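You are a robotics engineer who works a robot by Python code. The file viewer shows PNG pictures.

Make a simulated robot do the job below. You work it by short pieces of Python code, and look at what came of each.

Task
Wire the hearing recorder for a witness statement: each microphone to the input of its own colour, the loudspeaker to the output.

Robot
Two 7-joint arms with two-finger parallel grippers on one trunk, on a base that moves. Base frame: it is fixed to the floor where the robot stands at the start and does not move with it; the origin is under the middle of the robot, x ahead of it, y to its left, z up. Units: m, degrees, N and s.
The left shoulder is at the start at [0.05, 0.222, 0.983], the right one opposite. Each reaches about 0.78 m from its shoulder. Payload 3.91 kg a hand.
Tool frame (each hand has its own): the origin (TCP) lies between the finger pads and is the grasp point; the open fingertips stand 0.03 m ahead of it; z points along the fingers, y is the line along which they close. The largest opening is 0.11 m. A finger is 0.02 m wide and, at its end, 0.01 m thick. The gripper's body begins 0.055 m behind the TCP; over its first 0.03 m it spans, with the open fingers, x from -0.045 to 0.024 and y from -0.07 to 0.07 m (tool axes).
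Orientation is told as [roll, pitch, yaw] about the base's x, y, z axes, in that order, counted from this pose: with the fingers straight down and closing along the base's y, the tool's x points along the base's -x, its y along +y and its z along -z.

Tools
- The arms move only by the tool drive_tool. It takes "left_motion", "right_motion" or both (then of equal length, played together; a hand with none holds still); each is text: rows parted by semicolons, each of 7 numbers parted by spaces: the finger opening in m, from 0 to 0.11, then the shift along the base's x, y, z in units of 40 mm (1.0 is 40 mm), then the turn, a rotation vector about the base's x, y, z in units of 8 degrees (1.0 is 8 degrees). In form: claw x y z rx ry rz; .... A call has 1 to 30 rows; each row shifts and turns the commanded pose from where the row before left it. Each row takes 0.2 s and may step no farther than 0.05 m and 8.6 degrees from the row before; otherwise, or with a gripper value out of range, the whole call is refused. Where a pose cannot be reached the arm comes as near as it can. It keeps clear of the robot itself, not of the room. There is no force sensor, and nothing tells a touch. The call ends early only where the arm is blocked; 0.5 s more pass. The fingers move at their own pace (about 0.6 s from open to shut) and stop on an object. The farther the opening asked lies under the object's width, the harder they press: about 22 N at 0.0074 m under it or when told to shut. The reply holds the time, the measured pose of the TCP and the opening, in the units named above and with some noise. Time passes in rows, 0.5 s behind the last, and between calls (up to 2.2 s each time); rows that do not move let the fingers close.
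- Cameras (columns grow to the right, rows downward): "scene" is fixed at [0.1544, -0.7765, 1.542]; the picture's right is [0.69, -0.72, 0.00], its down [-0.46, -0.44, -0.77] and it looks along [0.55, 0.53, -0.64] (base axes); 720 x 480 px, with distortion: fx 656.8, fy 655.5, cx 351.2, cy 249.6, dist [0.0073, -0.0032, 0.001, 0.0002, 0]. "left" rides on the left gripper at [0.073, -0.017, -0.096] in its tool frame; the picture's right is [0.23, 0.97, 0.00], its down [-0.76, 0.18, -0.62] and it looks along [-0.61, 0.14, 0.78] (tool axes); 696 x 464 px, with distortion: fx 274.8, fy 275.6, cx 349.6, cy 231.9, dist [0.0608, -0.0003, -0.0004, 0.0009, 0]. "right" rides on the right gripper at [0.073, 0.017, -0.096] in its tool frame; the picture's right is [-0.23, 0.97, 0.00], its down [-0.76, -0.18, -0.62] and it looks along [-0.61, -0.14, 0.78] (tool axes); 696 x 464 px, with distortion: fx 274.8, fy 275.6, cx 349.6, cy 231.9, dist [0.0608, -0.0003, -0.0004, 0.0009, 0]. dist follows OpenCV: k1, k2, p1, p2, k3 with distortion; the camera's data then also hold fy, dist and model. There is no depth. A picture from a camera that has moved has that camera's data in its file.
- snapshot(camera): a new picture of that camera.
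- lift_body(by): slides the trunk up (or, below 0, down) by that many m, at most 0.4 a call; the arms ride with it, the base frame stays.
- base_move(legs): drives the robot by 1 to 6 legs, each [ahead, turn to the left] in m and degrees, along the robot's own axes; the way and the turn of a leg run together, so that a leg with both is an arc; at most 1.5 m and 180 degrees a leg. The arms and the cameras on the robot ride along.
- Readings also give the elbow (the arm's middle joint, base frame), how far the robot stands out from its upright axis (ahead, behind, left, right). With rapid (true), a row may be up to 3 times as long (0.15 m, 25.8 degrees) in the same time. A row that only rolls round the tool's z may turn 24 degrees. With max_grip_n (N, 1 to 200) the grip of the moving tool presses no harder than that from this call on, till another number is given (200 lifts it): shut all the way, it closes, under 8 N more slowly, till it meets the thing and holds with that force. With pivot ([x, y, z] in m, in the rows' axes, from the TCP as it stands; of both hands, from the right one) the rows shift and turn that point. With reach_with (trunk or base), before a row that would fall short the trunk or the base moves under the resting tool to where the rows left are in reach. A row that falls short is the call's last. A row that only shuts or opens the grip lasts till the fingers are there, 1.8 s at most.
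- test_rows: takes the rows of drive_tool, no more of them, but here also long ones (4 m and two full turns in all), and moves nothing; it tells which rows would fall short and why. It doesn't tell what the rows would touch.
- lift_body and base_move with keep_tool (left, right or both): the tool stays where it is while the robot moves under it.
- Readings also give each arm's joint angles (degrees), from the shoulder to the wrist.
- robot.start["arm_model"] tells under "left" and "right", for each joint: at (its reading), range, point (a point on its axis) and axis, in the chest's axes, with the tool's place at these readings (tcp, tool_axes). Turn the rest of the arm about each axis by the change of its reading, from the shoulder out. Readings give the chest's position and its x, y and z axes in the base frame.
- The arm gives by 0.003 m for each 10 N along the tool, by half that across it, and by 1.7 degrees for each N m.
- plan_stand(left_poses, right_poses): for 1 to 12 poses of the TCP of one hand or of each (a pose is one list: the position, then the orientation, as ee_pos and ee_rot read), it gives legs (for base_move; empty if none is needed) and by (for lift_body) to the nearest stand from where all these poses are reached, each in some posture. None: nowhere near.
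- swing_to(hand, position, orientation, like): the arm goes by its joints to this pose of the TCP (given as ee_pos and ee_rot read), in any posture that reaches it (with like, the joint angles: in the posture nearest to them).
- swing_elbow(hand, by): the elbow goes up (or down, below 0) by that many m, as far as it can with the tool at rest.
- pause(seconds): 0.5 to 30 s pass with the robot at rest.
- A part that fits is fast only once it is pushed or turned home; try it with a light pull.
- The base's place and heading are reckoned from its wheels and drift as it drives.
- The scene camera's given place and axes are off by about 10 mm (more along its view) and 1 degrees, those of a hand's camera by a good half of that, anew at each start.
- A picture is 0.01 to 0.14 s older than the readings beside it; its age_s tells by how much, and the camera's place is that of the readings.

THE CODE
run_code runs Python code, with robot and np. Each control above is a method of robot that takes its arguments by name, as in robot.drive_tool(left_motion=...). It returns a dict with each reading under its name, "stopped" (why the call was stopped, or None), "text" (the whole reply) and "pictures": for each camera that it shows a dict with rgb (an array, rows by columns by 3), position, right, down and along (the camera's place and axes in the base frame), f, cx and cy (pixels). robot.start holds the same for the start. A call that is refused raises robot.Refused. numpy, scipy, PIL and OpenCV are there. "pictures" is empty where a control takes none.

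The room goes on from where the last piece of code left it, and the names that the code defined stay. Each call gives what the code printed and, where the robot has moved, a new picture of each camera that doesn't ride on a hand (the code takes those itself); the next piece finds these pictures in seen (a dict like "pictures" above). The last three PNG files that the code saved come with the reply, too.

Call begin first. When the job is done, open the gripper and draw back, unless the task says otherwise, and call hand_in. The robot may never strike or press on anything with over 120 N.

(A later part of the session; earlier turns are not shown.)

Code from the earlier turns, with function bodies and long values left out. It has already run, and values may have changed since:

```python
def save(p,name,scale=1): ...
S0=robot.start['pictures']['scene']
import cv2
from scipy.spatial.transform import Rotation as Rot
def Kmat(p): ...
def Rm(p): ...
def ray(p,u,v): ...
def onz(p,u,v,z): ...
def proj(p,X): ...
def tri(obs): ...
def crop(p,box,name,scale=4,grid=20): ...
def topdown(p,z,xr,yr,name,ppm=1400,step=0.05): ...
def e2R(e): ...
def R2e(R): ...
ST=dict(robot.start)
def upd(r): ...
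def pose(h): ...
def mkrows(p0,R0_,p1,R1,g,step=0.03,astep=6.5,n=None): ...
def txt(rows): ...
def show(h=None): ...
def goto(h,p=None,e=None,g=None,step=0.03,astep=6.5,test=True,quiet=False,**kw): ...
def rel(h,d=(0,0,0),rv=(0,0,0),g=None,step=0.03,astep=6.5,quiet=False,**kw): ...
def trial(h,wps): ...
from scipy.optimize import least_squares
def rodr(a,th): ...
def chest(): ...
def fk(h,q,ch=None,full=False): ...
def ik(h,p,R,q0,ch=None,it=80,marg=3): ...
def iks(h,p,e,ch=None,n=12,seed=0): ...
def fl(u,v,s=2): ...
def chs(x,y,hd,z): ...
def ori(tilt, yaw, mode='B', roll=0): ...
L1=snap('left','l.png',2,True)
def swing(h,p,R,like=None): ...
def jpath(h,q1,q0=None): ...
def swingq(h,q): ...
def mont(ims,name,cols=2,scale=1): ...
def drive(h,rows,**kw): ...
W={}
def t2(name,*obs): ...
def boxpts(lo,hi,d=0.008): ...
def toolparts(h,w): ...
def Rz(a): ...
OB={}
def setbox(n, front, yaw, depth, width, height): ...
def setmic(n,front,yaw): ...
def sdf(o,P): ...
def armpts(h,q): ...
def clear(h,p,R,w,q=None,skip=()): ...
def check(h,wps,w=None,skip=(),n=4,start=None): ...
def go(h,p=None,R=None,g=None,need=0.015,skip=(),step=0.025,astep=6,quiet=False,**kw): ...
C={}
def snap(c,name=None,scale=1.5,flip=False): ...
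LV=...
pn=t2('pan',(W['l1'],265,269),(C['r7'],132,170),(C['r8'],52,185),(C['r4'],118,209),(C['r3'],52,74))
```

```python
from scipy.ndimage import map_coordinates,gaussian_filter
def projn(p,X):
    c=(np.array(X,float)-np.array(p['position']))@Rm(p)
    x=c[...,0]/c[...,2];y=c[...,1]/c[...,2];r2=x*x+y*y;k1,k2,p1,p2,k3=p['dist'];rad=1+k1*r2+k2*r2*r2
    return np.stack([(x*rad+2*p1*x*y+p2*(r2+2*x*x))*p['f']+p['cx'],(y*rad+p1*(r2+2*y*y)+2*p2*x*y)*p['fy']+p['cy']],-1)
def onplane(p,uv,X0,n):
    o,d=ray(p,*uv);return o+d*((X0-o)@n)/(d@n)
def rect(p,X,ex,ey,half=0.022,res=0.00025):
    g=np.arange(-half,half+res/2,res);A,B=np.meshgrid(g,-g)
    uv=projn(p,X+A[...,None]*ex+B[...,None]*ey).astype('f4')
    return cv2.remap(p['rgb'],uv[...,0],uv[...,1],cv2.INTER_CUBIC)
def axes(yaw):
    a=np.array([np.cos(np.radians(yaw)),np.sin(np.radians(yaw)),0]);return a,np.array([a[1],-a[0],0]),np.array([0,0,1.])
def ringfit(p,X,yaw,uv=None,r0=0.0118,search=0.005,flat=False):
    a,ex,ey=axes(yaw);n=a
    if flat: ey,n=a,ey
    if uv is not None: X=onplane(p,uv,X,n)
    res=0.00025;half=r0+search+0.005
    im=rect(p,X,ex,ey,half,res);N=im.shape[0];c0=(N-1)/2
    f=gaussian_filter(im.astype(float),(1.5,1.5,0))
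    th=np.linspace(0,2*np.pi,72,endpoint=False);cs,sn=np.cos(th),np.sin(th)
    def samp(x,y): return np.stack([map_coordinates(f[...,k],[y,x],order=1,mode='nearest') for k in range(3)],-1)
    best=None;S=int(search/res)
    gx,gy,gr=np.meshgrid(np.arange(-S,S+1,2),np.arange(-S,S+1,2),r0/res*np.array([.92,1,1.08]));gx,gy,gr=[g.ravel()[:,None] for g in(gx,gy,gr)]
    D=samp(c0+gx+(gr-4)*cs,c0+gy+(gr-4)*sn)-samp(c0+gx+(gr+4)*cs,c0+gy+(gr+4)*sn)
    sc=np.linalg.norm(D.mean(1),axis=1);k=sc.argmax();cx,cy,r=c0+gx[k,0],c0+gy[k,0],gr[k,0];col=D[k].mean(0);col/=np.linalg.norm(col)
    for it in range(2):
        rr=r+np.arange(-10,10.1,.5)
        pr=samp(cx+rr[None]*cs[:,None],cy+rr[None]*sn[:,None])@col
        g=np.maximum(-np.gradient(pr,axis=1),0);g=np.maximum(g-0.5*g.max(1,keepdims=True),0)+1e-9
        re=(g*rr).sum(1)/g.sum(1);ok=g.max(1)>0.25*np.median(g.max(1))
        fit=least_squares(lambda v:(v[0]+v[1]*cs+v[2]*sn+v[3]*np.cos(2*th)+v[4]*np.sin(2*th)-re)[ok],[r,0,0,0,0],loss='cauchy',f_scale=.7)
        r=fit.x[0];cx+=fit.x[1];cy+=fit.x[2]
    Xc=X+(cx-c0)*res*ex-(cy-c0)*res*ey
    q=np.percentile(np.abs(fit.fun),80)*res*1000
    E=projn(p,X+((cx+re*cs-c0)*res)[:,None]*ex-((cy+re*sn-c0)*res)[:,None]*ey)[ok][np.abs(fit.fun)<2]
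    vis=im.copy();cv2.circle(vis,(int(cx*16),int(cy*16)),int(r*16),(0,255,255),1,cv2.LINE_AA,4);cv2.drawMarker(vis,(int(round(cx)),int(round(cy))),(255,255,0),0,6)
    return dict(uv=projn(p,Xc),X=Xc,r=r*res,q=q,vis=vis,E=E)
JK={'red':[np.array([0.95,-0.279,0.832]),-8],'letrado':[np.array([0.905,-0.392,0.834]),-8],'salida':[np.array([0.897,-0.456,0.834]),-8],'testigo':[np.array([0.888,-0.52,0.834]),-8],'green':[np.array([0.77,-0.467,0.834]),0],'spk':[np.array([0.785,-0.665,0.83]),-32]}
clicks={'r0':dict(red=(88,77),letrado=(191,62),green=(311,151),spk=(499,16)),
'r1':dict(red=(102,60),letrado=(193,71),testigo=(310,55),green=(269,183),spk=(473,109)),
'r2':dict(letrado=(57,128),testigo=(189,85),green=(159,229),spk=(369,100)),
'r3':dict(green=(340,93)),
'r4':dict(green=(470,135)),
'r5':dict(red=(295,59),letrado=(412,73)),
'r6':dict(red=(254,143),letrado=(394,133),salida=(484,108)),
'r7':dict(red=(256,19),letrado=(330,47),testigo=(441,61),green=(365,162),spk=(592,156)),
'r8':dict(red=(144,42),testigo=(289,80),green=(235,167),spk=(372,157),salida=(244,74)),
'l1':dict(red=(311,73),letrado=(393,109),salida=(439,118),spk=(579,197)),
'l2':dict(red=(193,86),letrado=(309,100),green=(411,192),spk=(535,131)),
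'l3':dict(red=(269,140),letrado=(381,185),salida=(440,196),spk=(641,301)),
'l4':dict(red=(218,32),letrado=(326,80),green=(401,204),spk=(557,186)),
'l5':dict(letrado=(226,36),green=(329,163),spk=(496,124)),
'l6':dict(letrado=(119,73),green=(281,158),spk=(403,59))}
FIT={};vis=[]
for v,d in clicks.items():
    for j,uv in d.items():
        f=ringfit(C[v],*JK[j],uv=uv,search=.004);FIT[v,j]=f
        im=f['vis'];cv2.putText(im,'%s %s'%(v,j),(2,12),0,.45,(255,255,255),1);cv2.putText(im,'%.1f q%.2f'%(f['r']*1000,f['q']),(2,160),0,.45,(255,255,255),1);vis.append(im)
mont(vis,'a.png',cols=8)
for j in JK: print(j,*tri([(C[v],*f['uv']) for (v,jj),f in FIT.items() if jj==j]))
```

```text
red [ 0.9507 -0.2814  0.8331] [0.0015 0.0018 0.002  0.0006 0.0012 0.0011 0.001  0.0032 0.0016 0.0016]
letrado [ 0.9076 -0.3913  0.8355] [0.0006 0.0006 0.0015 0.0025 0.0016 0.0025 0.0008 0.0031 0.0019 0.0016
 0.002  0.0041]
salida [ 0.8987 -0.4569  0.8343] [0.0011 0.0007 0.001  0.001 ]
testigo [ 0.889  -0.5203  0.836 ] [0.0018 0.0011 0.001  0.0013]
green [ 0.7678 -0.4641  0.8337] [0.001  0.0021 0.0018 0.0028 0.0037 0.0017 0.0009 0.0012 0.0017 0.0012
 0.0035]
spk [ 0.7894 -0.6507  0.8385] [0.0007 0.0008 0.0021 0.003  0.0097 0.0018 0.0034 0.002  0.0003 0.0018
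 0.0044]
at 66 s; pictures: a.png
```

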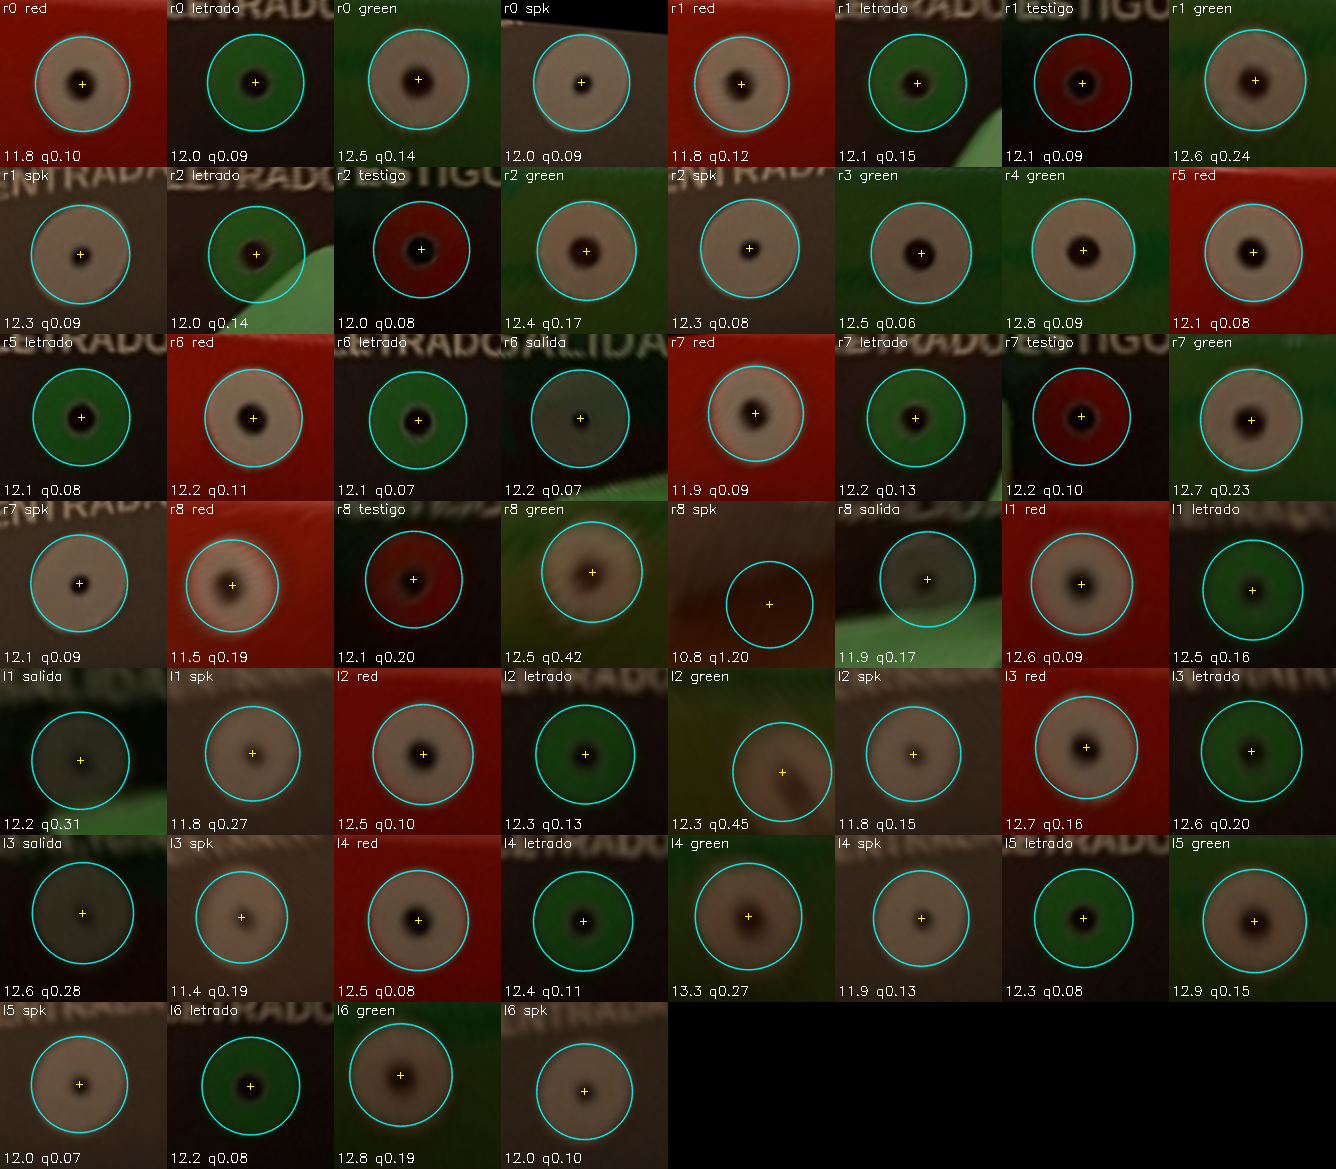

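```python
for k in [('r8','spk'),('l2','green'),('r8','green'),('l6','green')]: FIT.pop(k,None)
HE={'left':np.zeros(6),'right':np.zeros(6)}
def corr(p,he=None,dv=None):
    # apply hand-eye correction (camera axes) and optional per-view pose correction (base axes, about TCP)
    q=dict(p);R=Rm(p['raw']) if 'raw' in p else Rm(p);o=np.array((p['raw'] if 'raw' in p else p)['position'],float)
    q['raw']=p.get('raw',{k:p[k] for k in('position','right','down','along')})
    he=HE[p['cam']] if he is None else he
    o=o+R@he[:3];R=R@Rot.from_rotvec(he[3:]).as_matrix()
    if dv is not None:
        D=Rot.from_rotvec(dv[3:]).as_matrix();c=p.get('tcp',o);o=c+D@(o-c)+dv[:3];R=D@R
    q['position']=o;q['right'],q['down'],q['along']=R.T
    return q
views=sorted({v for v,j in FIT});jn=list(JK)
def unpack(x):
    he={'left':x[:6],'right':x[6:12]};X=x[12:12+18].reshape(6,3);dv=x[30:].reshape(-1,6);return he,X,dv
def res(x,sp=0.0005,sr=0.1):
    he,X,dv=unpack(x);out=[]
    cams={v:corr(C[v],he[C[v]['cam']],dv[i]) for i,v in enumerate(views)}
    for (v,j),f in FIT.items(): out.append((projn(cams[v],X[jn.index(j)])-f['uv'])/0.25)
    for h in he: out+= [he[h][:3]/0.004,he[h][3:]/np.radians(0.5)]
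    out+=[(dv[:,:3]/sp).ravel(),(dv[:,3:]/np.radians(sr)).ravel()]
    return np.concatenate(out)
x0=np.r_[np.zeros(12),np.concatenate([JK[j][0] for j in jn]),np.zeros(6*len(views))]
sol=least_squares(res,x0,x_scale=1e-3,loss='soft_l1')
he,X,dv=unpack(sol.x)
cov=np.linalg.inv(sol.jac.T@sol.jac);sd=np.sqrt(np.diag(cov))
for i,h in enumerate(he): print(h,he[h][:3]*1000,np.degrees(he[h][3:]),'sd',sd[6*i:6*i+3]*1000,np.degrees(sd[6*i+3:6*i+6]))
for j,x_ in zip(jn,X): print(j,x_)
for v,d in zip(views,dv): print(v,np.round(d[:3]*1000,2),np.round(np.degrees(d[3:]),2))
print('rms px',np.sqrt(np.mean((sol.fun[:2*len(FIT)]*.25)**2)))
for v in ('r1','r2','l1'):
    p=C[v];print(p['R'].T@(p['position']-p['tcp']))
```

```text
left [ 2.4365 -3.1915  5.7652] [0.447  0.0283 0.1008] sd [1.3662 1.4896 2.9702] [0.1895 0.1497 0.1203]
right [ 0.4965 -4.4992  2.563 ] [ 0.1993  0.133  -0.2409] sd [0.9652 1.3177 3.0437] [0.1637 0.1426 0.1291]
red [ 0.9526 -0.2855  0.8351]
letrado [ 0.9114 -0.3944  0.8354]
salida [ 0.9027 -0.4577  0.8356]
testigo [ 0.8942 -0.5211  0.8355]
green [ 0.771  -0.4665  0.8358]
spk [ 0.7963 -0.6546  0.8361]
l1 [-0.35  0.13 -0.06] [ 0.01  0.07 -0.  ]
l2 [-0.06 -0.75  0.05] [-0.09  0.01 -0.04]
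l3 [0.3  0.41 0.02] [ 0.03 -0.03  0.03]
l4 [ 0.14 -0.27  0.5 ] [ 0.01 -0.12 -0.03]
l5 [-0.13  0.05 -0.5 ] [0.01 0.05 0.01]
l6 [ 0.05  0.14 -0.02] [ 0.01 -0.    0.03]
r0 [-0.44 -0.26  0.89] [-0.04 -0.04  0.02]
r1 [ 0.4  -0.98  0.16] [-0.04 -0.04 -0.08]
r2 [-0.07  0.98 -0.13] [0.06 0.02 0.02]
r3 [-0.15  0.34  0.04] [0.01 0.   0.03]
r4 [ 0.06  0.57 -0.05] [0.02 0.   0.03]
r5 [-0.24 -0.04 -0.63] [ 0.01  0.08 -0.04]
r6 [ 0.38 -0.22  0.13] [-0.06 -0.01  0.03]
r7 [ 0.18 -0.49 -0.32] [-0.02  0.03 -0.07]
r8 [-0.07  0.21  0.08] [ 0.04 -0.01  0.05]
rms px 0.0486829167684562
[ 0.0726  0.0173 -0.0968]
[ 0.0735  0.0188 -0.0952]
[ 0.0735 -0.0161 -0.0939]
at 66 s; pictures: none, as the robot has not moved
```

```python
HE={h:he[h].copy() for h in he}
CC={v:corr(C[v],None,dv[i]) for i,v in enumerate(views)}
for j,x_ in zip(jn,X): JK[j][0]=x_.copy()
for j in('letrado','salida','testigo'): JK[j][1]=-7.7
_snap=snap
def snap(c,name=None,scale=1.5):
    p=_snap(c,name,scale)
    return corr(p) if c in HE else p
ims=[topdown(CC[v],0.811,(0.64,0.86),(-0.66,-0.22),None,1550,0.02) for v in('r1','r4','r2','r3','r7','l5')]
for i,v in zip(ims,('r1','r4','r2','r3','r7','l5')): cv2.putText(i,v,(60,40),0,.7,(255,255,255),2)
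mont(ims,'a.png')
ims=[]
for j,v in(('green','r3'),('green','r4'),('red','r6'),('letrado','r6'),('spk','r7'),('spk','r2')):
    a,ex,ey=axes(JK[j][1]);im=rect(CC[v],JK[j][0],ex,ey,0.055,0.00025)
    for k in range(-5,6): 
        cv2.line(im,(0,220+40*k),(10,220+40*k),(255,255,0),1);cv2.line(im,(220+40*k,0),(220+40*k,10),(255,255,0),1)
    ims.append(cv2.convertScaleAbs(im,alpha=1.7))
mont(ims,'b.png',3)
```

```text
at 66 s; pictures: a.png, b.png
```

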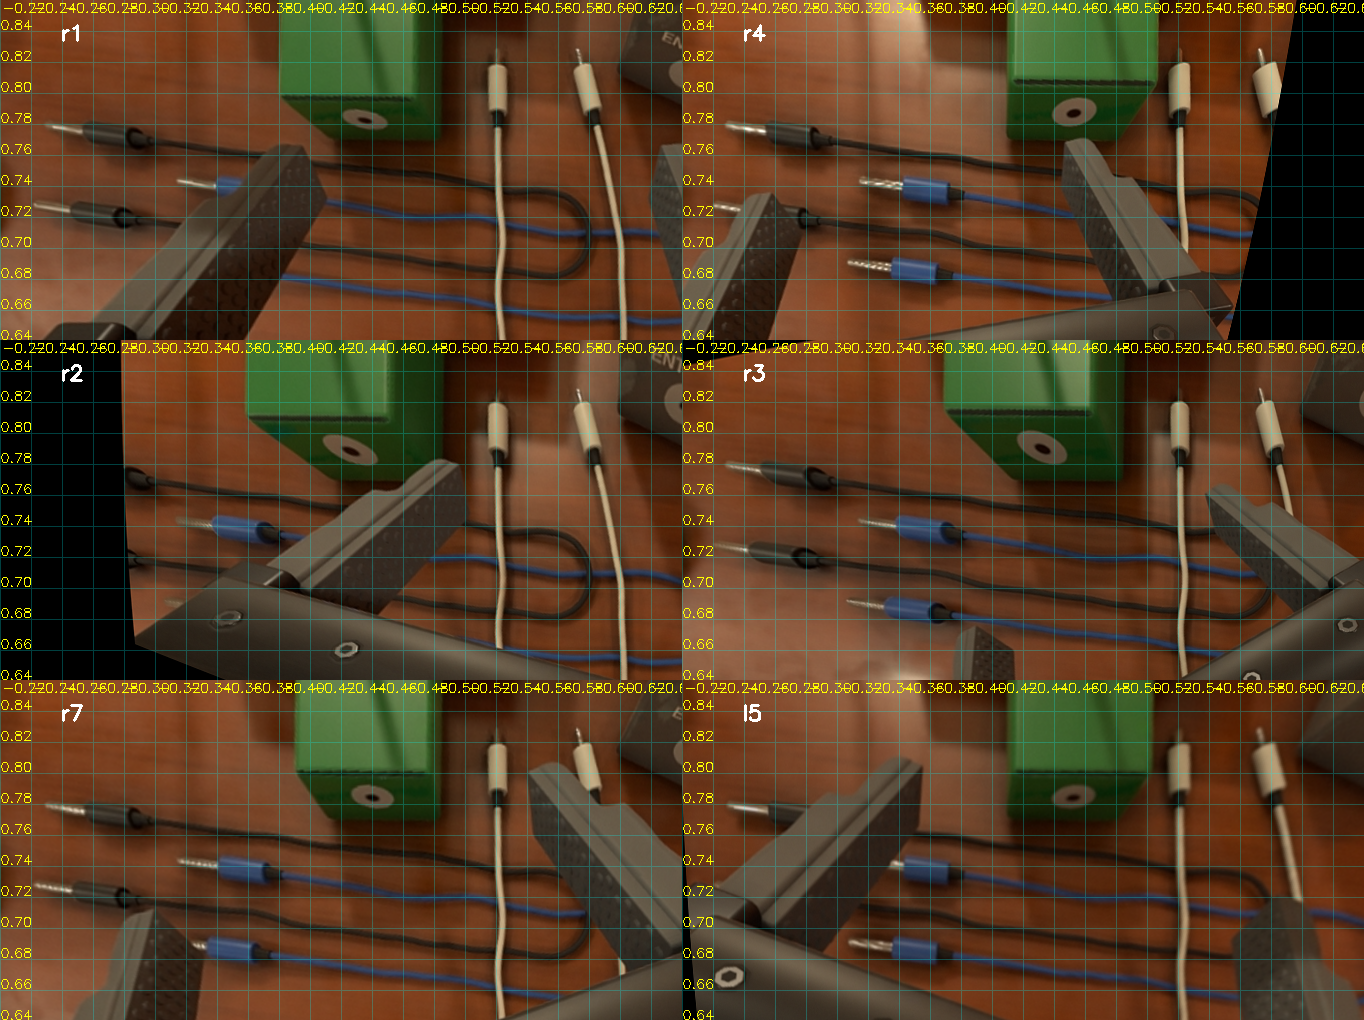

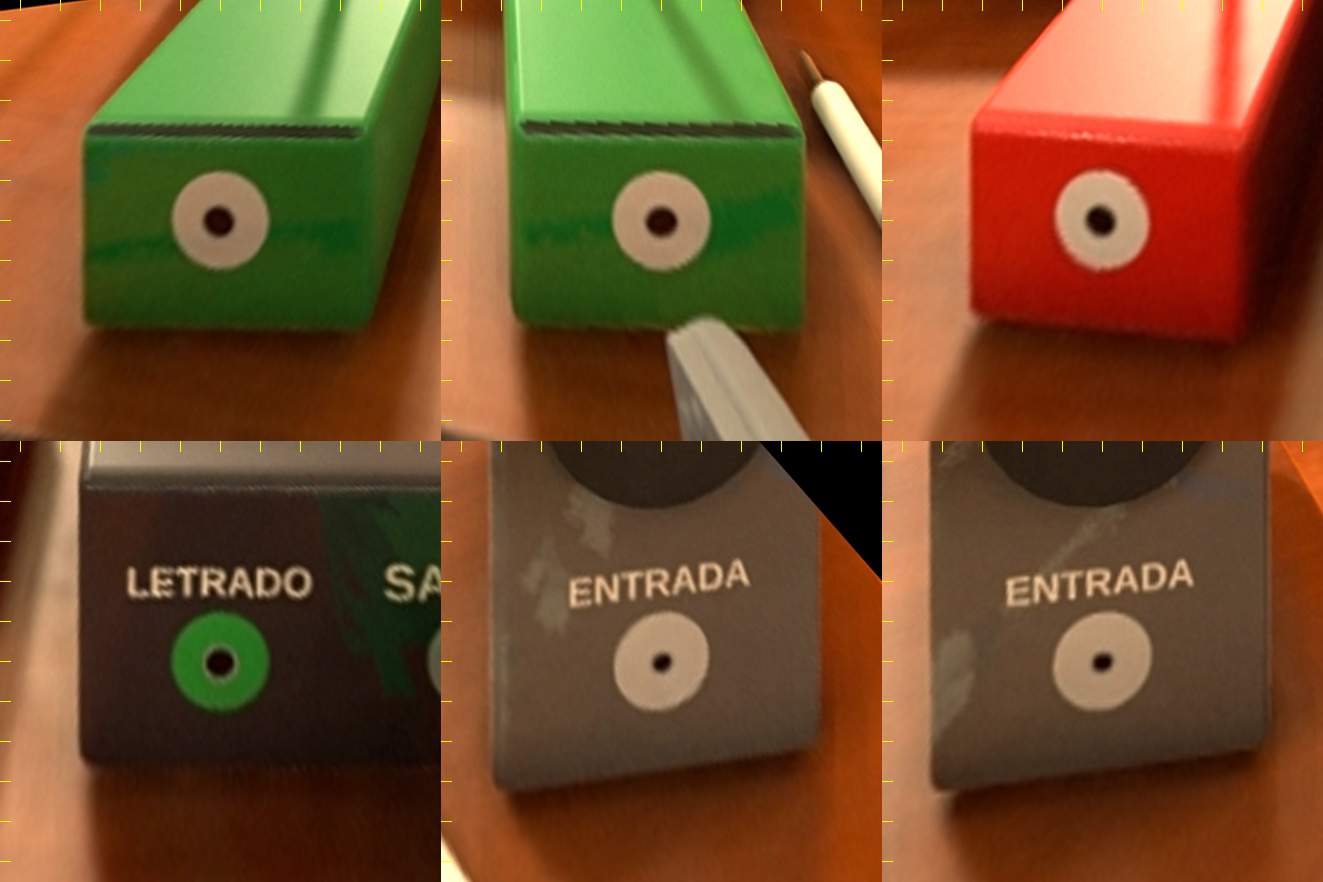

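```python
def rays(p,E):
    n=cv2.undistortPoints(np.array(E,float).reshape(-1,1,2),Kmat(p),np.array(p['dist'],float))[:,0]
    d=np.c_[n,np.ones(len(n))]@Rm(p).T;return np.array(p['position'],float),d/np.linalg.norm(d,axis=1,keepdims=True)
def yawfit(obs,X,y0):
    RS=[rays(p,E) for p,E in obs]
    def f(v):
        a,ex,ey=axes(v[0]);out=[]
        for i,(o,d) in enumerate(RS):
            P=o+d*(((X-o)@a)/(d@a))[:,None]-X;u=P@ex-v[1+3*i];w=P@ey-v[2+3*i]
            out.append((np.hypot(u,w)-v[3+3*i])*1000)
        return np.concatenate(out)
    s=least_squares(f,np.r_[y0,[0,0,.012]*len(obs)],x_scale=np.r_[1,[1e-3]*3*len(obs)],loss='cauchy',f_scale=.15)
    return s.x[0]
for j in JK:
    ob=[(CC[v],f['E']) for (v,jj),f in FIT.items() if jj==j and f['q']<.2]
    print(j,round(yawfit(ob,*JK[j]),1),[round(yawfit([o],*JK[j]),1) for o in ob])
TZ=0.8075
ims=[topdown(CC['l1'],TZ+.05,(0.72,1.1),(-0.56,-0.2),None,1800,0.02),topdown(CC['l3'],TZ+.05,(0.72,1.1),(-0.56,-0.2),None,1800,0.02),topdown(CC['l2'],TZ+.001,(0.66,1.04),(-0.8,-0.44),None,1800,0.02),topdown(CC['r1'],TZ+.001,(0.66,1.04),(-0.8,-0.44),None,1800,0.02)]
mont([cv2.convertScaleAbs(i,alpha=1.4) for i in ims],'a.png')
```

```text
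red -11.0 [np.float64(-11.0), np.float64(-11.1), np.float64(-11.3), np.float64(-11.5), np.float64(-11.3), np.float64(-10.6), np.float64(-10.9), np.float64(-10.8), np.float64(-10.7), np.float64(-10.7)]
letrado -7.7 [np.float64(-7.8), np.float64(-7.3), np.float64(-8.1), np.float64(-7.8), np.float64(-7.8), np.float64(-7.9), np.float64(-7.8), np.float64(-7.9), np.float64(-7.5), np.float64(-7.0), np.float64(-7.3)]
salida -7.8 [np.float64(-7.9), np.float64(-7.5)]
testigo -7.9 [np.float64(-7.8), np.float64(-7.9), np.float64(-8.1)]
green -0.7 [np.float64(-0.7), np.float64(-0.5), np.float64(-0.4), np.float64(-0.8), np.float64(-1.1)]
spk -26.1 [np.float64(-25.8), np.float64(-25.8), np.float64(-25.9), np.float64(-26.0), np.float64(-26.4), np.float64(-26.8), np.float64(-26.3), np.float64(-25.8), np.float64(-26.3)]
at 66 s; pictures: a.png
```

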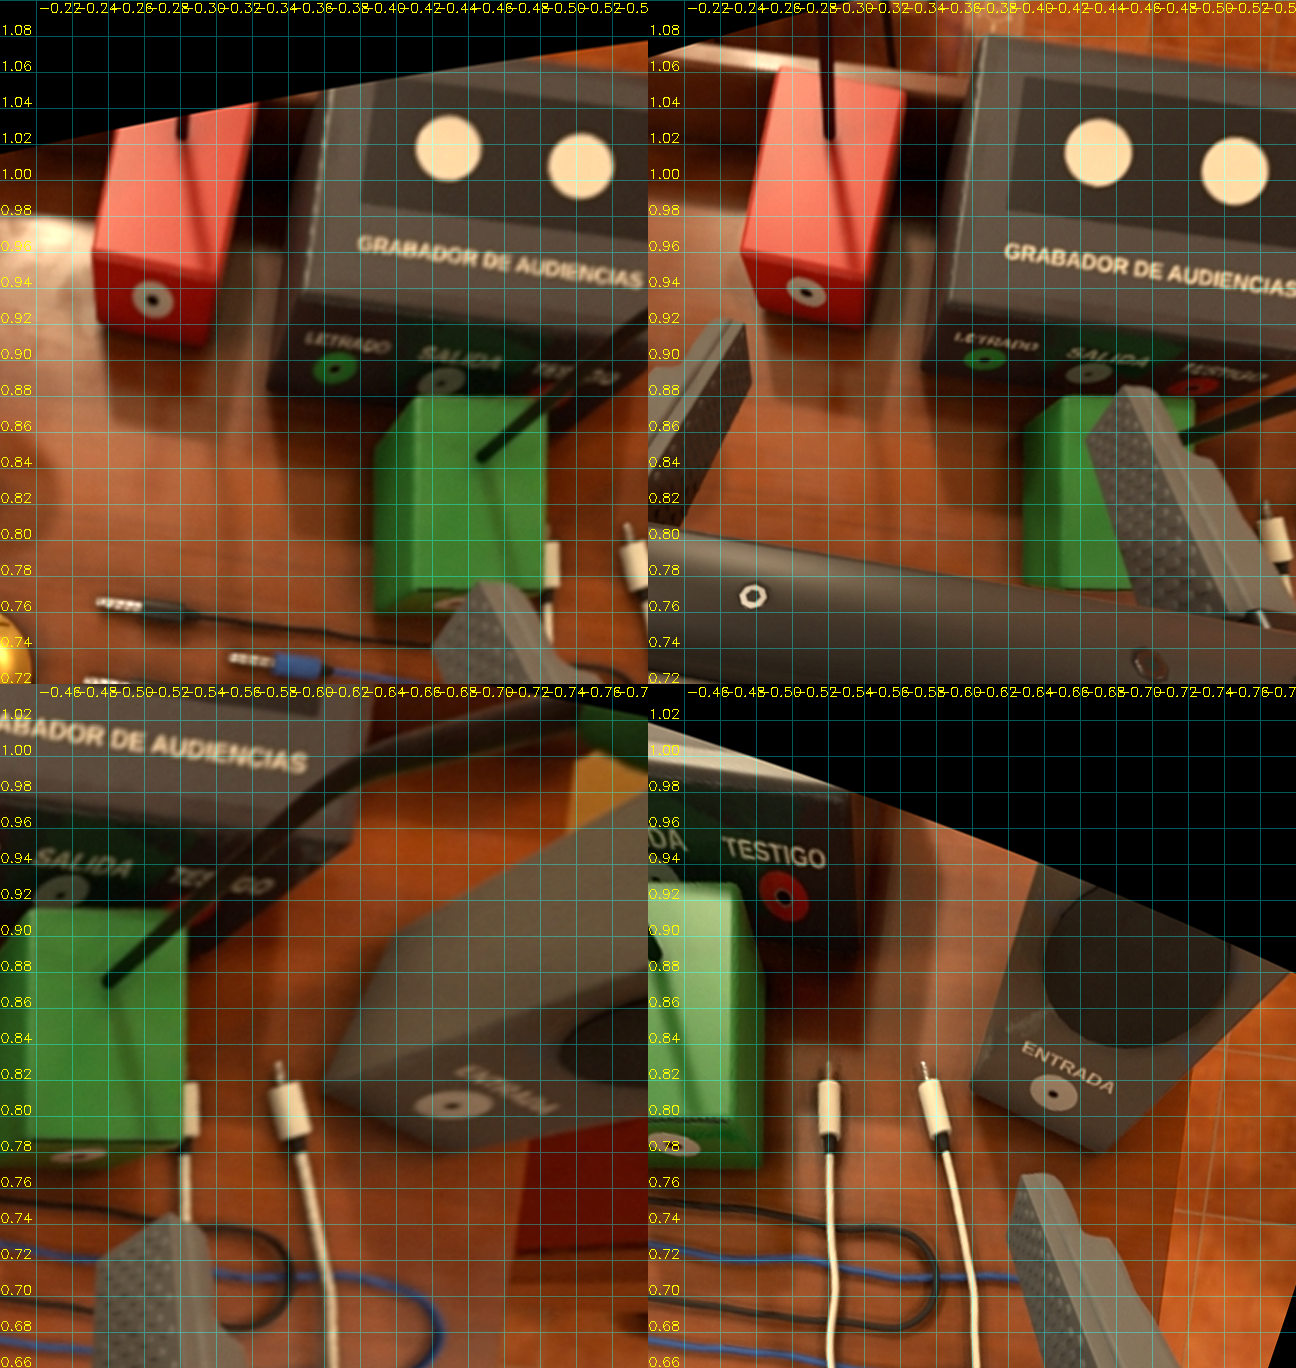

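```python
JK['red'][1]=-11;JK['green'][1]=-0.7;JK['spk'][1]=-26.1
d1=t2('disc1',(CC['l1'],434,29),(CC['l3'],432,87));d2=t2('disc2',(CC['l1'],485,41.5),(CC['l3'],499,102))
P3=[JK['red'][0],JK['letrado'][0],JK['testigo'][0],JK['green'][0],d1,d2,[0.7885,-0.5415,0.813],[0.7885,-0.6035,0.813],[0.779,-0.249,0.814],[0.728,-0.242,0.814],[0.743,-0.335,0.814],[0.691,-0.327,0.814],[0.73,-0.167,0.816]]
P2=[(486,216.3),(525.5,256.3),(591,300.8),(512.4,325),(580.5,223.5),(617,245.2),(560.5,359.5),(601,383.5),(403,265),(378,278),(429,302),(403,316.5),(350.5,254.5)]
P3=np.array(P3);P2=np.array(P2);S0['cam']='scene'
s=least_squares(lambda x:np.r_[(projn(corr(S0,x),P3)-P2).ravel()/.5,x[:3]/.02,x[3:]/.03],np.zeros(6),x_scale=1e-3,loss='soft_l1')
HE['scene']=s.x;print(s.x[:3]*1000,np.degrees(s.x[3:]),np.round(s.fun[:26].reshape(-1,2)*.5,1).tolist())
S0c=corr(S0);S=snap('scene')
X0=onz(S0c,653.8,405,0.8356);f=ringfit(S0c,X0,-8);print('orig spk',f['X'],f['r'],yawfit([(S0c,f['E'])],f['X'],-8), onz(S0c,622,398,TZ),onz(S0c,677,439,TZ))
print('spk top',[onplane(S0c,uv,X0,axes(-8)[0]) for uv in((652,325),(715,365))])
print('spk TL,TR,BL',t2('',(CC['l2'],602,37),(CC['l4'],657,89),(CC['r8'],334,62)),t2('',(CC['l2'],687,27),(CC['r8'],398,100)))
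gh=t2('ghead',(CC['l1'],627,84),(S0c,546.5,212),(CC['l0'],*projn(CC['l1'],[0.79,-0.468,1.027]))) if 0 else t2('ghead',(CC['l1'],627,84),(S0c,546.5,212))
def setmic(n,front,yaw):
    setbox(n,front,yaw,0.109,0.072,0.05);R=Rz(yaw);o=np.array([front[0],front[1],TZ])
    OB[n+'neck']=('cap',o+R@[.074,0,.05],o+R@[.074,0,.15],.005)
    OB[n+'neck2']=('cap',o+R@[.074,0,.15],o+R@[.045,0,.2],.006)
    OB[n+'head']=('cap',o+R@[.038,0,.208],o+R@[.018,0,.228],.016)
setmic('green',JK['green'][0],-0.7);setmic('red',JK['red'][0],-11)
setbox('rec',JK['salida'][0],-7.7,0.14,0.20,0.072);setbox('spk',JK['spk'][0],-26,0.10,0.082,0.15)
OB['table']=('box',np.array([.78,-.27,TZ-.05]),Rz(-7.7),np.array([.30,.47,.05]))
def overlay(p,name=None,scale=2):
    im=cv2.resize(p['rgb'],None,fx=scale,fy=scale,interpolation=cv2.INTER_CUBIC)
    def line(a,b):
        P=np.linspace(a,b,12);P=P[((P-p['position'])@p['along'])>0.03]
        if len(P)>1: cv2.polylines(im,[np.clip((projn(p,P)+.5)*scale,-5000,5000).astype(np.int32)],False,(0,255,255),1)
    for n,o in OB.items():
        if o[0]=='cap': line(o[1],o[2])
        else:
            for i in range(3):
                for s1 in(-1,1):
                    for s2 in(-1,1):
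                        a=np.roll([-1,s1,s2],i)*o[3];b=np.roll([1,s1,s2],i)*o[3];line(o[1]+o[2]@a,o[1]+o[2]@b)
    if name: save(im,name)
    return im
overlay(S0c,'a.png');overlay(CC['l1'],'b.png');
```

```text
disc1 [ 0.9931 -0.4365  0.8787] [0.0001 0.0001]
disc2 [ 0.9805 -0.5021  0.8819] [0.0001 0.0001]
[  7.4368 -22.8044   4.0394] [-1.7324 -2.2225  0.1625] [[0.1, -0.1], [0.1, 0.3], [-0.2, 0.5], [-0.3, 1.7], [0.8, 0.5], [-1.3, -0.3], [0.8, -1.2], [0.2, -0.3], [0.2, -0.7], [0.9, -0.3], [-0.1, -0.4], [-0.4, 0.3], [-3.1, 0.4]]
orig spk [ 0.7854 -0.6743  0.8358] 0.012393774370396174 -7.609513777906987 [ 0.7904 -0.6346  0.8075] [ 0.7813 -0.7149  0.8075]
spk top [array([ 0.791 , -0.6344,  0.9539]), array([ 0.78  , -0.7132,  0.957 ])]
 [ 0.8174 -0.6201  0.9484] [0.001  0.0008 0.0006]
 [ 0.7885 -0.6754  0.9565] [0.0083 0.0083]
spk TL,TR,BL [ 0.8174 -0.6201  0.9484] [ 0.7885 -0.6754  0.9565]
ghead [ 0.7989 -0.467   1.0299] [0.0016 0.0016]
at 66 s; pictures: a.png, b.png
```

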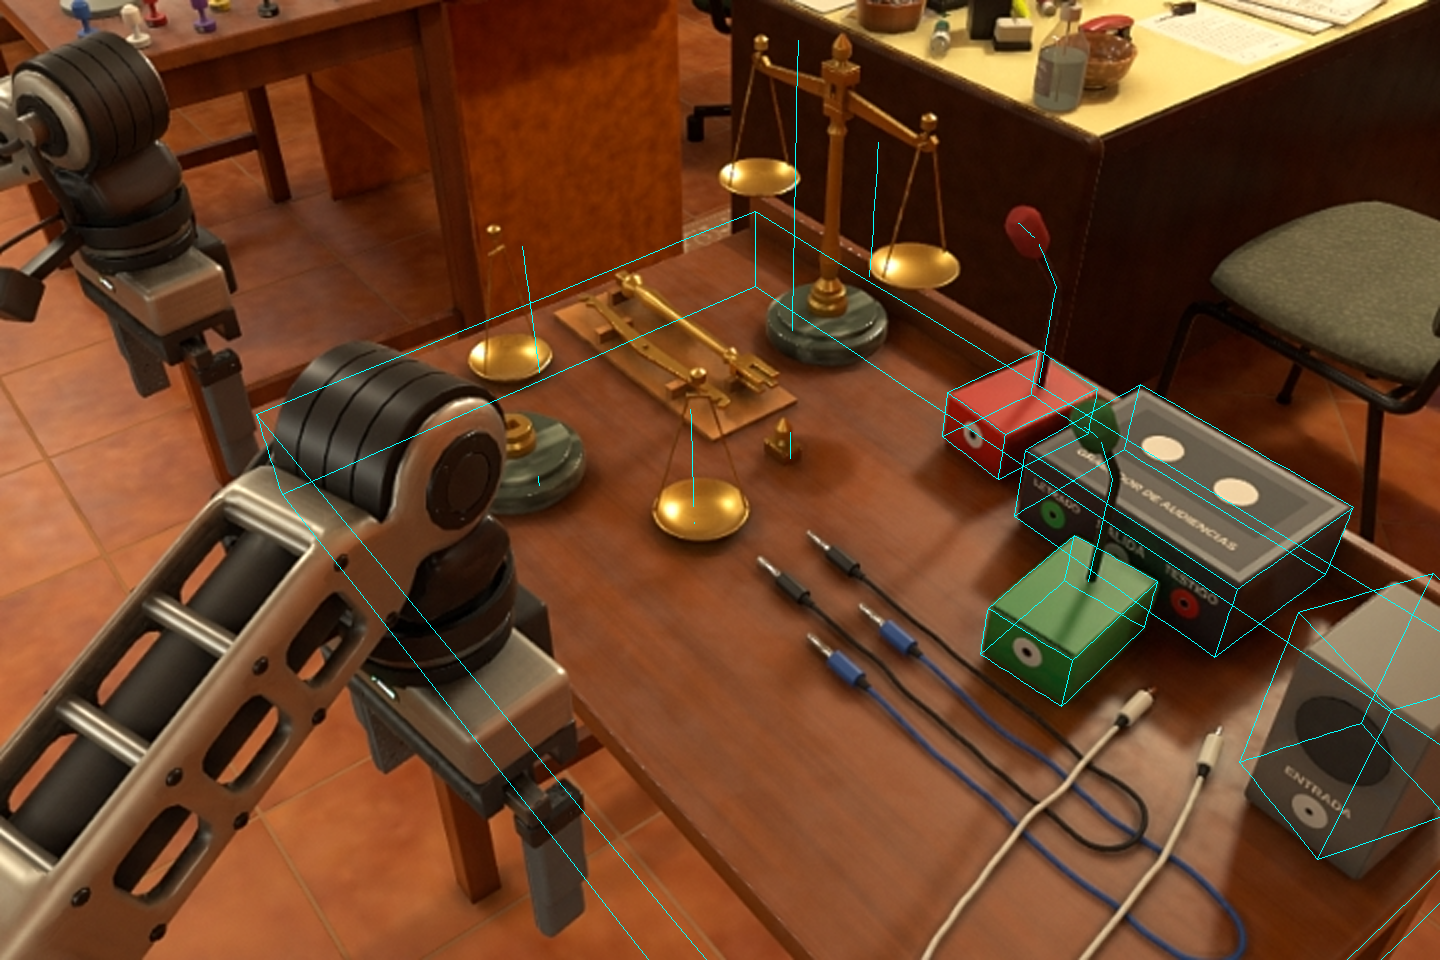

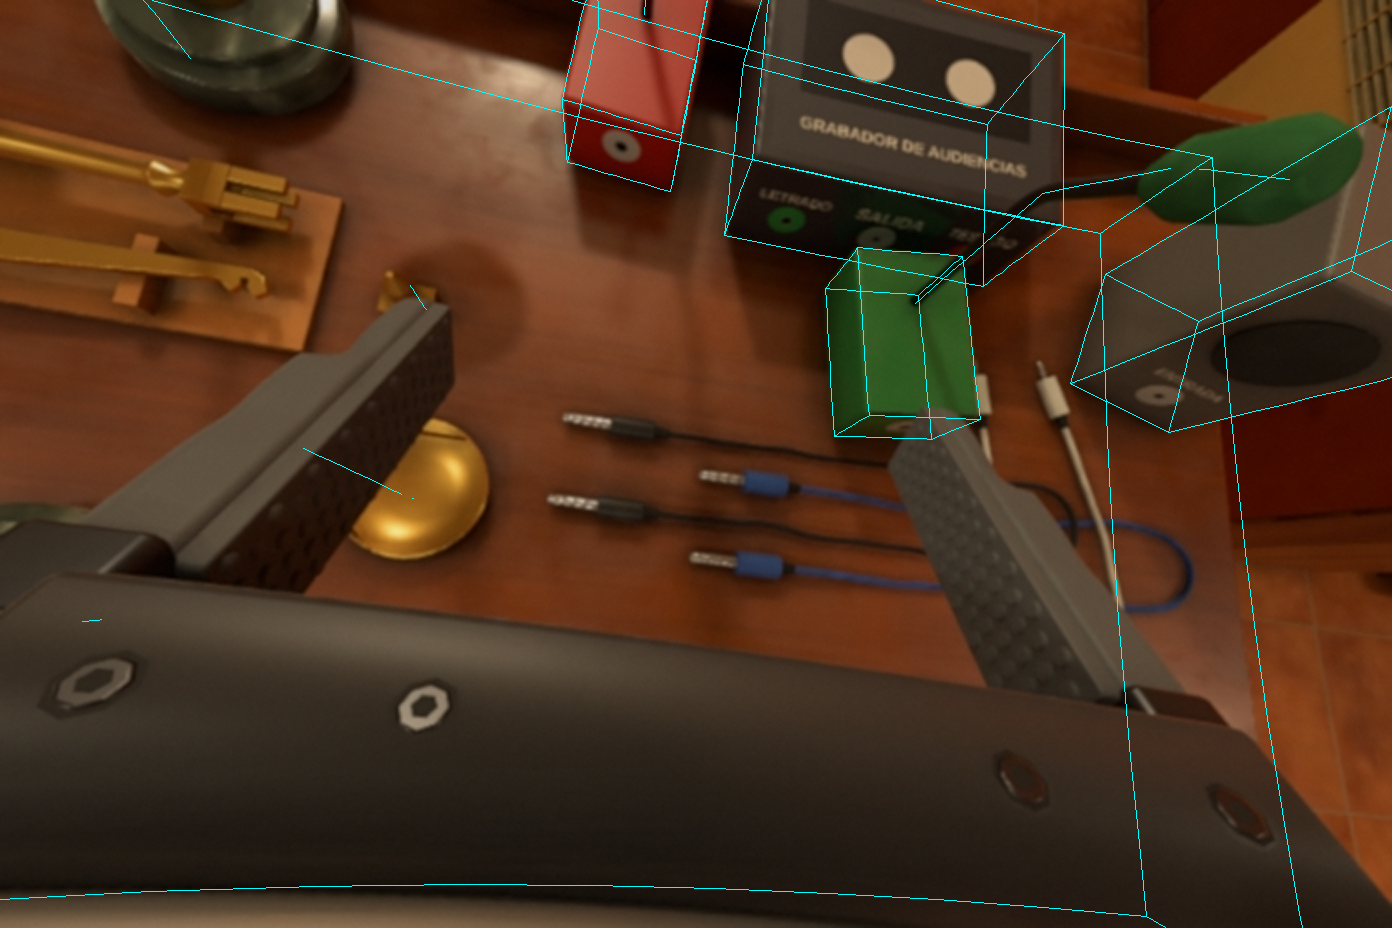

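```python
ORIG={'spk':(np.array([0.7854,-0.6743,0.8358]),-7.6),'green':(JK['green'][0].copy(),-0.7),'red':(JK['red'][0].copy(),-11),'salida':(JK['salida'][0].copy(),-7.7)}
print(onz(S0c,413,160,TZ+.02),onz(S0c,255,228,TZ+.02),onz(S0c,255,180,TZ+.01),onz(S0c,392,224,TZ+.005),t2('span',(S0c,457,132),(corr(dict(W['l1'],cam='left')),260,72)), onz(S0c,300,368,TZ),onz(S0c,400,478,TZ))
OB['scale']=('cap',np.array([1.03,-.045,.80]),np.array([1.03,-.045,1.1]),.065)
OB['scalepan']=('cap',np.array([1.015,-.165,.92]),np.array([1.015,-.165,1.05]),.045)
OB['sbase']=('cap',np.array([.66,-.015,.80]),np.array([.66,-.015,.81]),.07)
OB['hanger2']=('cap',np.array([.755,.11,.81]),np.array([.755,.11,.95]),.04)
OB['finial']=('cap',np.array([.843,-.16,.80]),np.array([.843,-.16,.835]),.018)
OB['table']=('box',np.array([.795,-.27,TZ-.05]),Rz(-7.7),np.array([.29,.45,.05]))
go('left',[0.68,-0.27,1.08],ori(50,-20),need=0.03)
a,ex,ez=axes(-26.1);J=JK['spk'][0]
pg=J+a*0.012+[0,0,0.055]
check('right',[(pg-a*0.07+[0,0,.02],ori(58,-26.1)),(pg,ori(58,-26.1))],n=5)
go('right',pg-a*0.07+[0,0,.02],ori(58,-26.1),need=0.012)
p=snap('right');overlay(p,'a.png')
f=ringfit(p,*JK['spk']);print(f['X'],f['r'],f['q'])
```

```text
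span [ 1.0095 -0.1659  0.9283] [0.0011 0.0011]
[ 1.0057 -0.0706  0.8275] [ 0.659  -0.0092  0.8275] [0.7571 0.1166 0.8175] [ 0.845  -0.1631  0.8125] [ 1.0095 -0.1659  0.9283] [ 0.5203 -0.2838  0.8075] [ 0.4941 -0.5001  0.8075]
 chk left finger/greenhead 91, finger/greenneck2 111, finger/hanger 115, hand/otherhand 115 | q [118, 40, -92, 127, -112, 80, 81] marg 17 err 0.0000
  at [ 0.6791 -0.2697  1.0811] dp [-0.9  0.3  1.1] dR [-0.15  0.16 -0.13] w 0.1099 J [120, 40, -93, 127, -112, 79, 82] elbz 1.1968
 chk right finger/spk 14, body/spk 22, cam/spk 46, finger/table 59, finger/rec 63 | q [81, 45, -93, 90, -155, 61, 83] marg 6 err 0.0000
 chk right finger/spk 31, finger/green 74, finger/table 79, body/green 81 | q [78, 51, -88, 109, -158, 74, 85] marg 6 err 0.0000
  at [ 0.744  -0.629   0.9117] dp [-0.2  0.1  0.6] dR [ 0.14 -0.07 -0.45] w 0.1101 J [81, 51, -91, 109, -157, 74, 87] elbz 1.0457
[ 0.7965 -0.6543  0.8344] 0.012176717911530183 0.13996967368955757
at 70 s; pictures: scene, a.png
```

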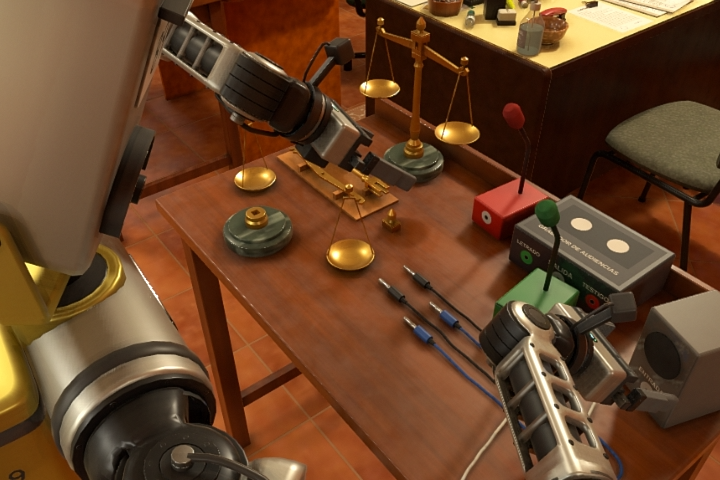

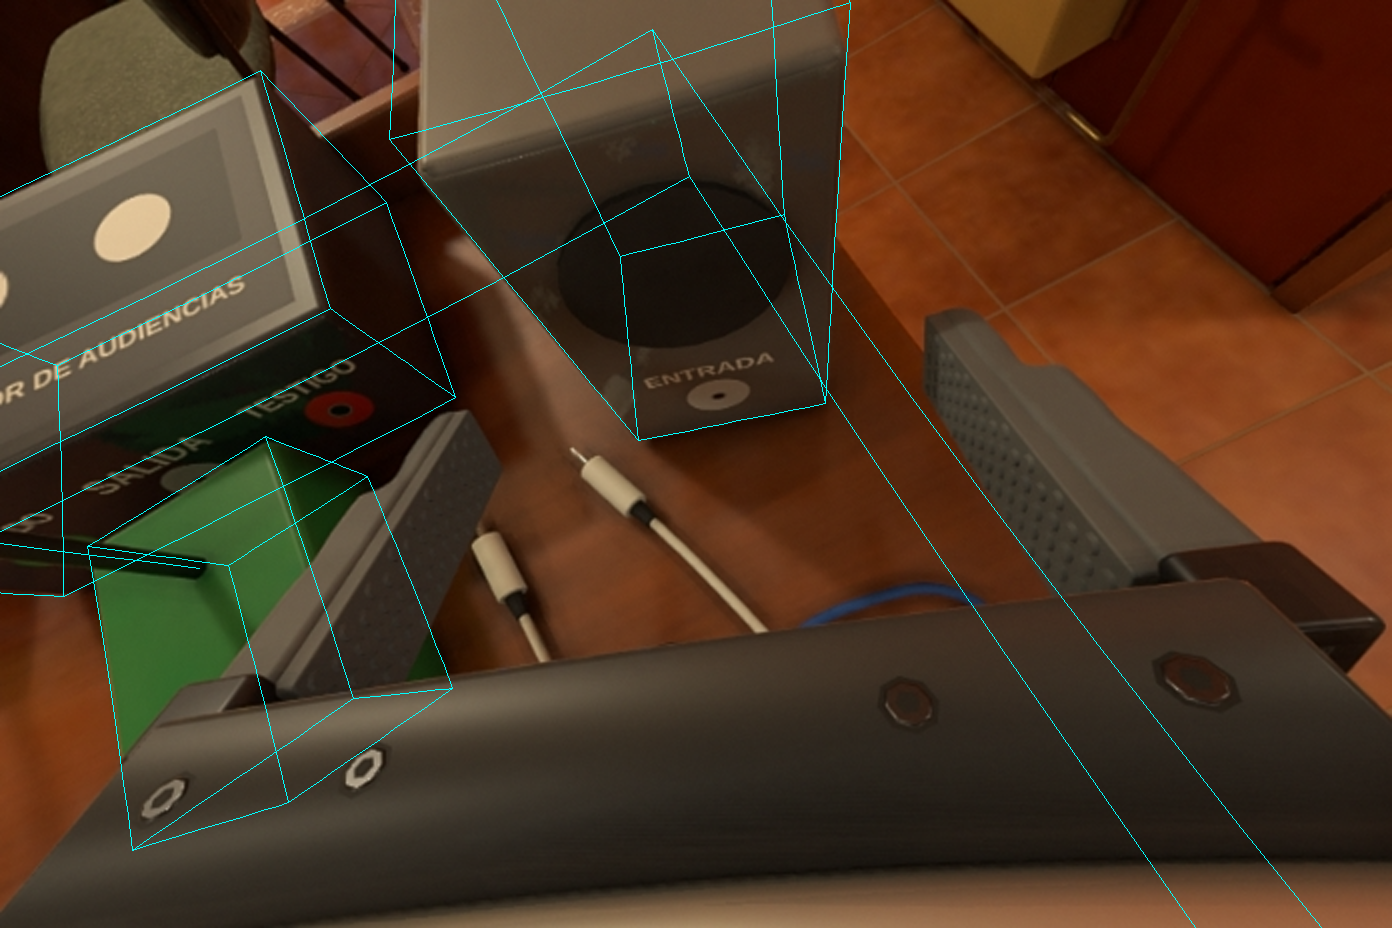

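```python
def grip(h,g,n=5,**kw):
    r=drive(h,[[g,0,0,0,0,0,0]]*n,**kw);print('  grip',h,ST[h+'_width'],ST[h+'_ee_pos'],ST[h+'_ee_rot']);return r
go('right',pg,ori(58,-26.1),need=0.01,step=0.015)
grip('right',0.09,2);grip('right',0.068)
Jo,yo=ORIG['spk'];a2=axes(yo)[0]
pg2=Jo+a2*0.012+[0,0,0.055];pg2[2]=pose('right')[0][2]+0.0005
go('right',pg2,ori(58,yo),need=0.01,skip=('spk',),step=0.005,astep=3)
grip('right',0.11)
JK['spk']=[Jo.copy(),yo];setbox('spk',Jo,yo,0.10,0.082,0.15)
go('right',pg2-a2*0.085+[0,0,.01],ori(55,yo),need=0.008,step=0.015)
p=snap('right');overlay(p,'a.png')
f=ringfit(p,*JK['spk']);print(f['X'],f['r'],f['q'],yawfit([(p,f['E'])],f['X'],yo))
```

```text
chk right finger/spk 14, body/spk 22, cam/spk 46, finger/table 59 | q [82, 44, -95, 90, -155, 60, 84] marg 8 err 0.0000
  at [ 0.8075 -0.6611  0.8902] dp [ 0.4 -1.2 -0.9] dR [-0.19 -0.02  0.15] w 0.1101 J [79, 44, -91, 90, -156, 61, 82] elbz 1.0385
  grip right 0.0903 [0.8075, -0.6608, 0.8913] [0.3, 58.1, 154.3]
  grip right 0.0848 [0.8067, -0.66, 0.8894] [0.3, 58.1, 154.4]
 chk right finger/table 58, body/table 73, body/green 77, finger/rec 80 | q [79, 54, -92, 91, -147, 38, 64] marg 9 err 0.0000
  at [ 0.7977 -0.6763  0.8906] dp [ 0.4 -0.4  0.7] dR [-0.07 -0.09 -0.28] w 0.0848 J [80, 54, -93, 91, -147, 38, 64] elbz 1.0483
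  grip right 0.1103 [0.7983, -0.6774, 0.8914] [0.1, 58.1, 172.2]
 chk right finger/spk 13, body/spk 37, cam/spk 54, finger/table 61 | q [74, 67, -85, 112, -147, 48, 64] marg 17 err 0.0000
  at [ 0.7123 -0.661   0.9029] dp [-0.7  3.6  3. ] dR [-0.1   0.11  0.34] w 0.1103 J [80, 67, -92, 113, -148, 47, 66] elbz 1.0581
[ 0.7853 -0.6752  0.8388] 0.0119896574284896 0.09942066188723689 -7.794728906965934
at 78 s; pictures: scene, a.png
```

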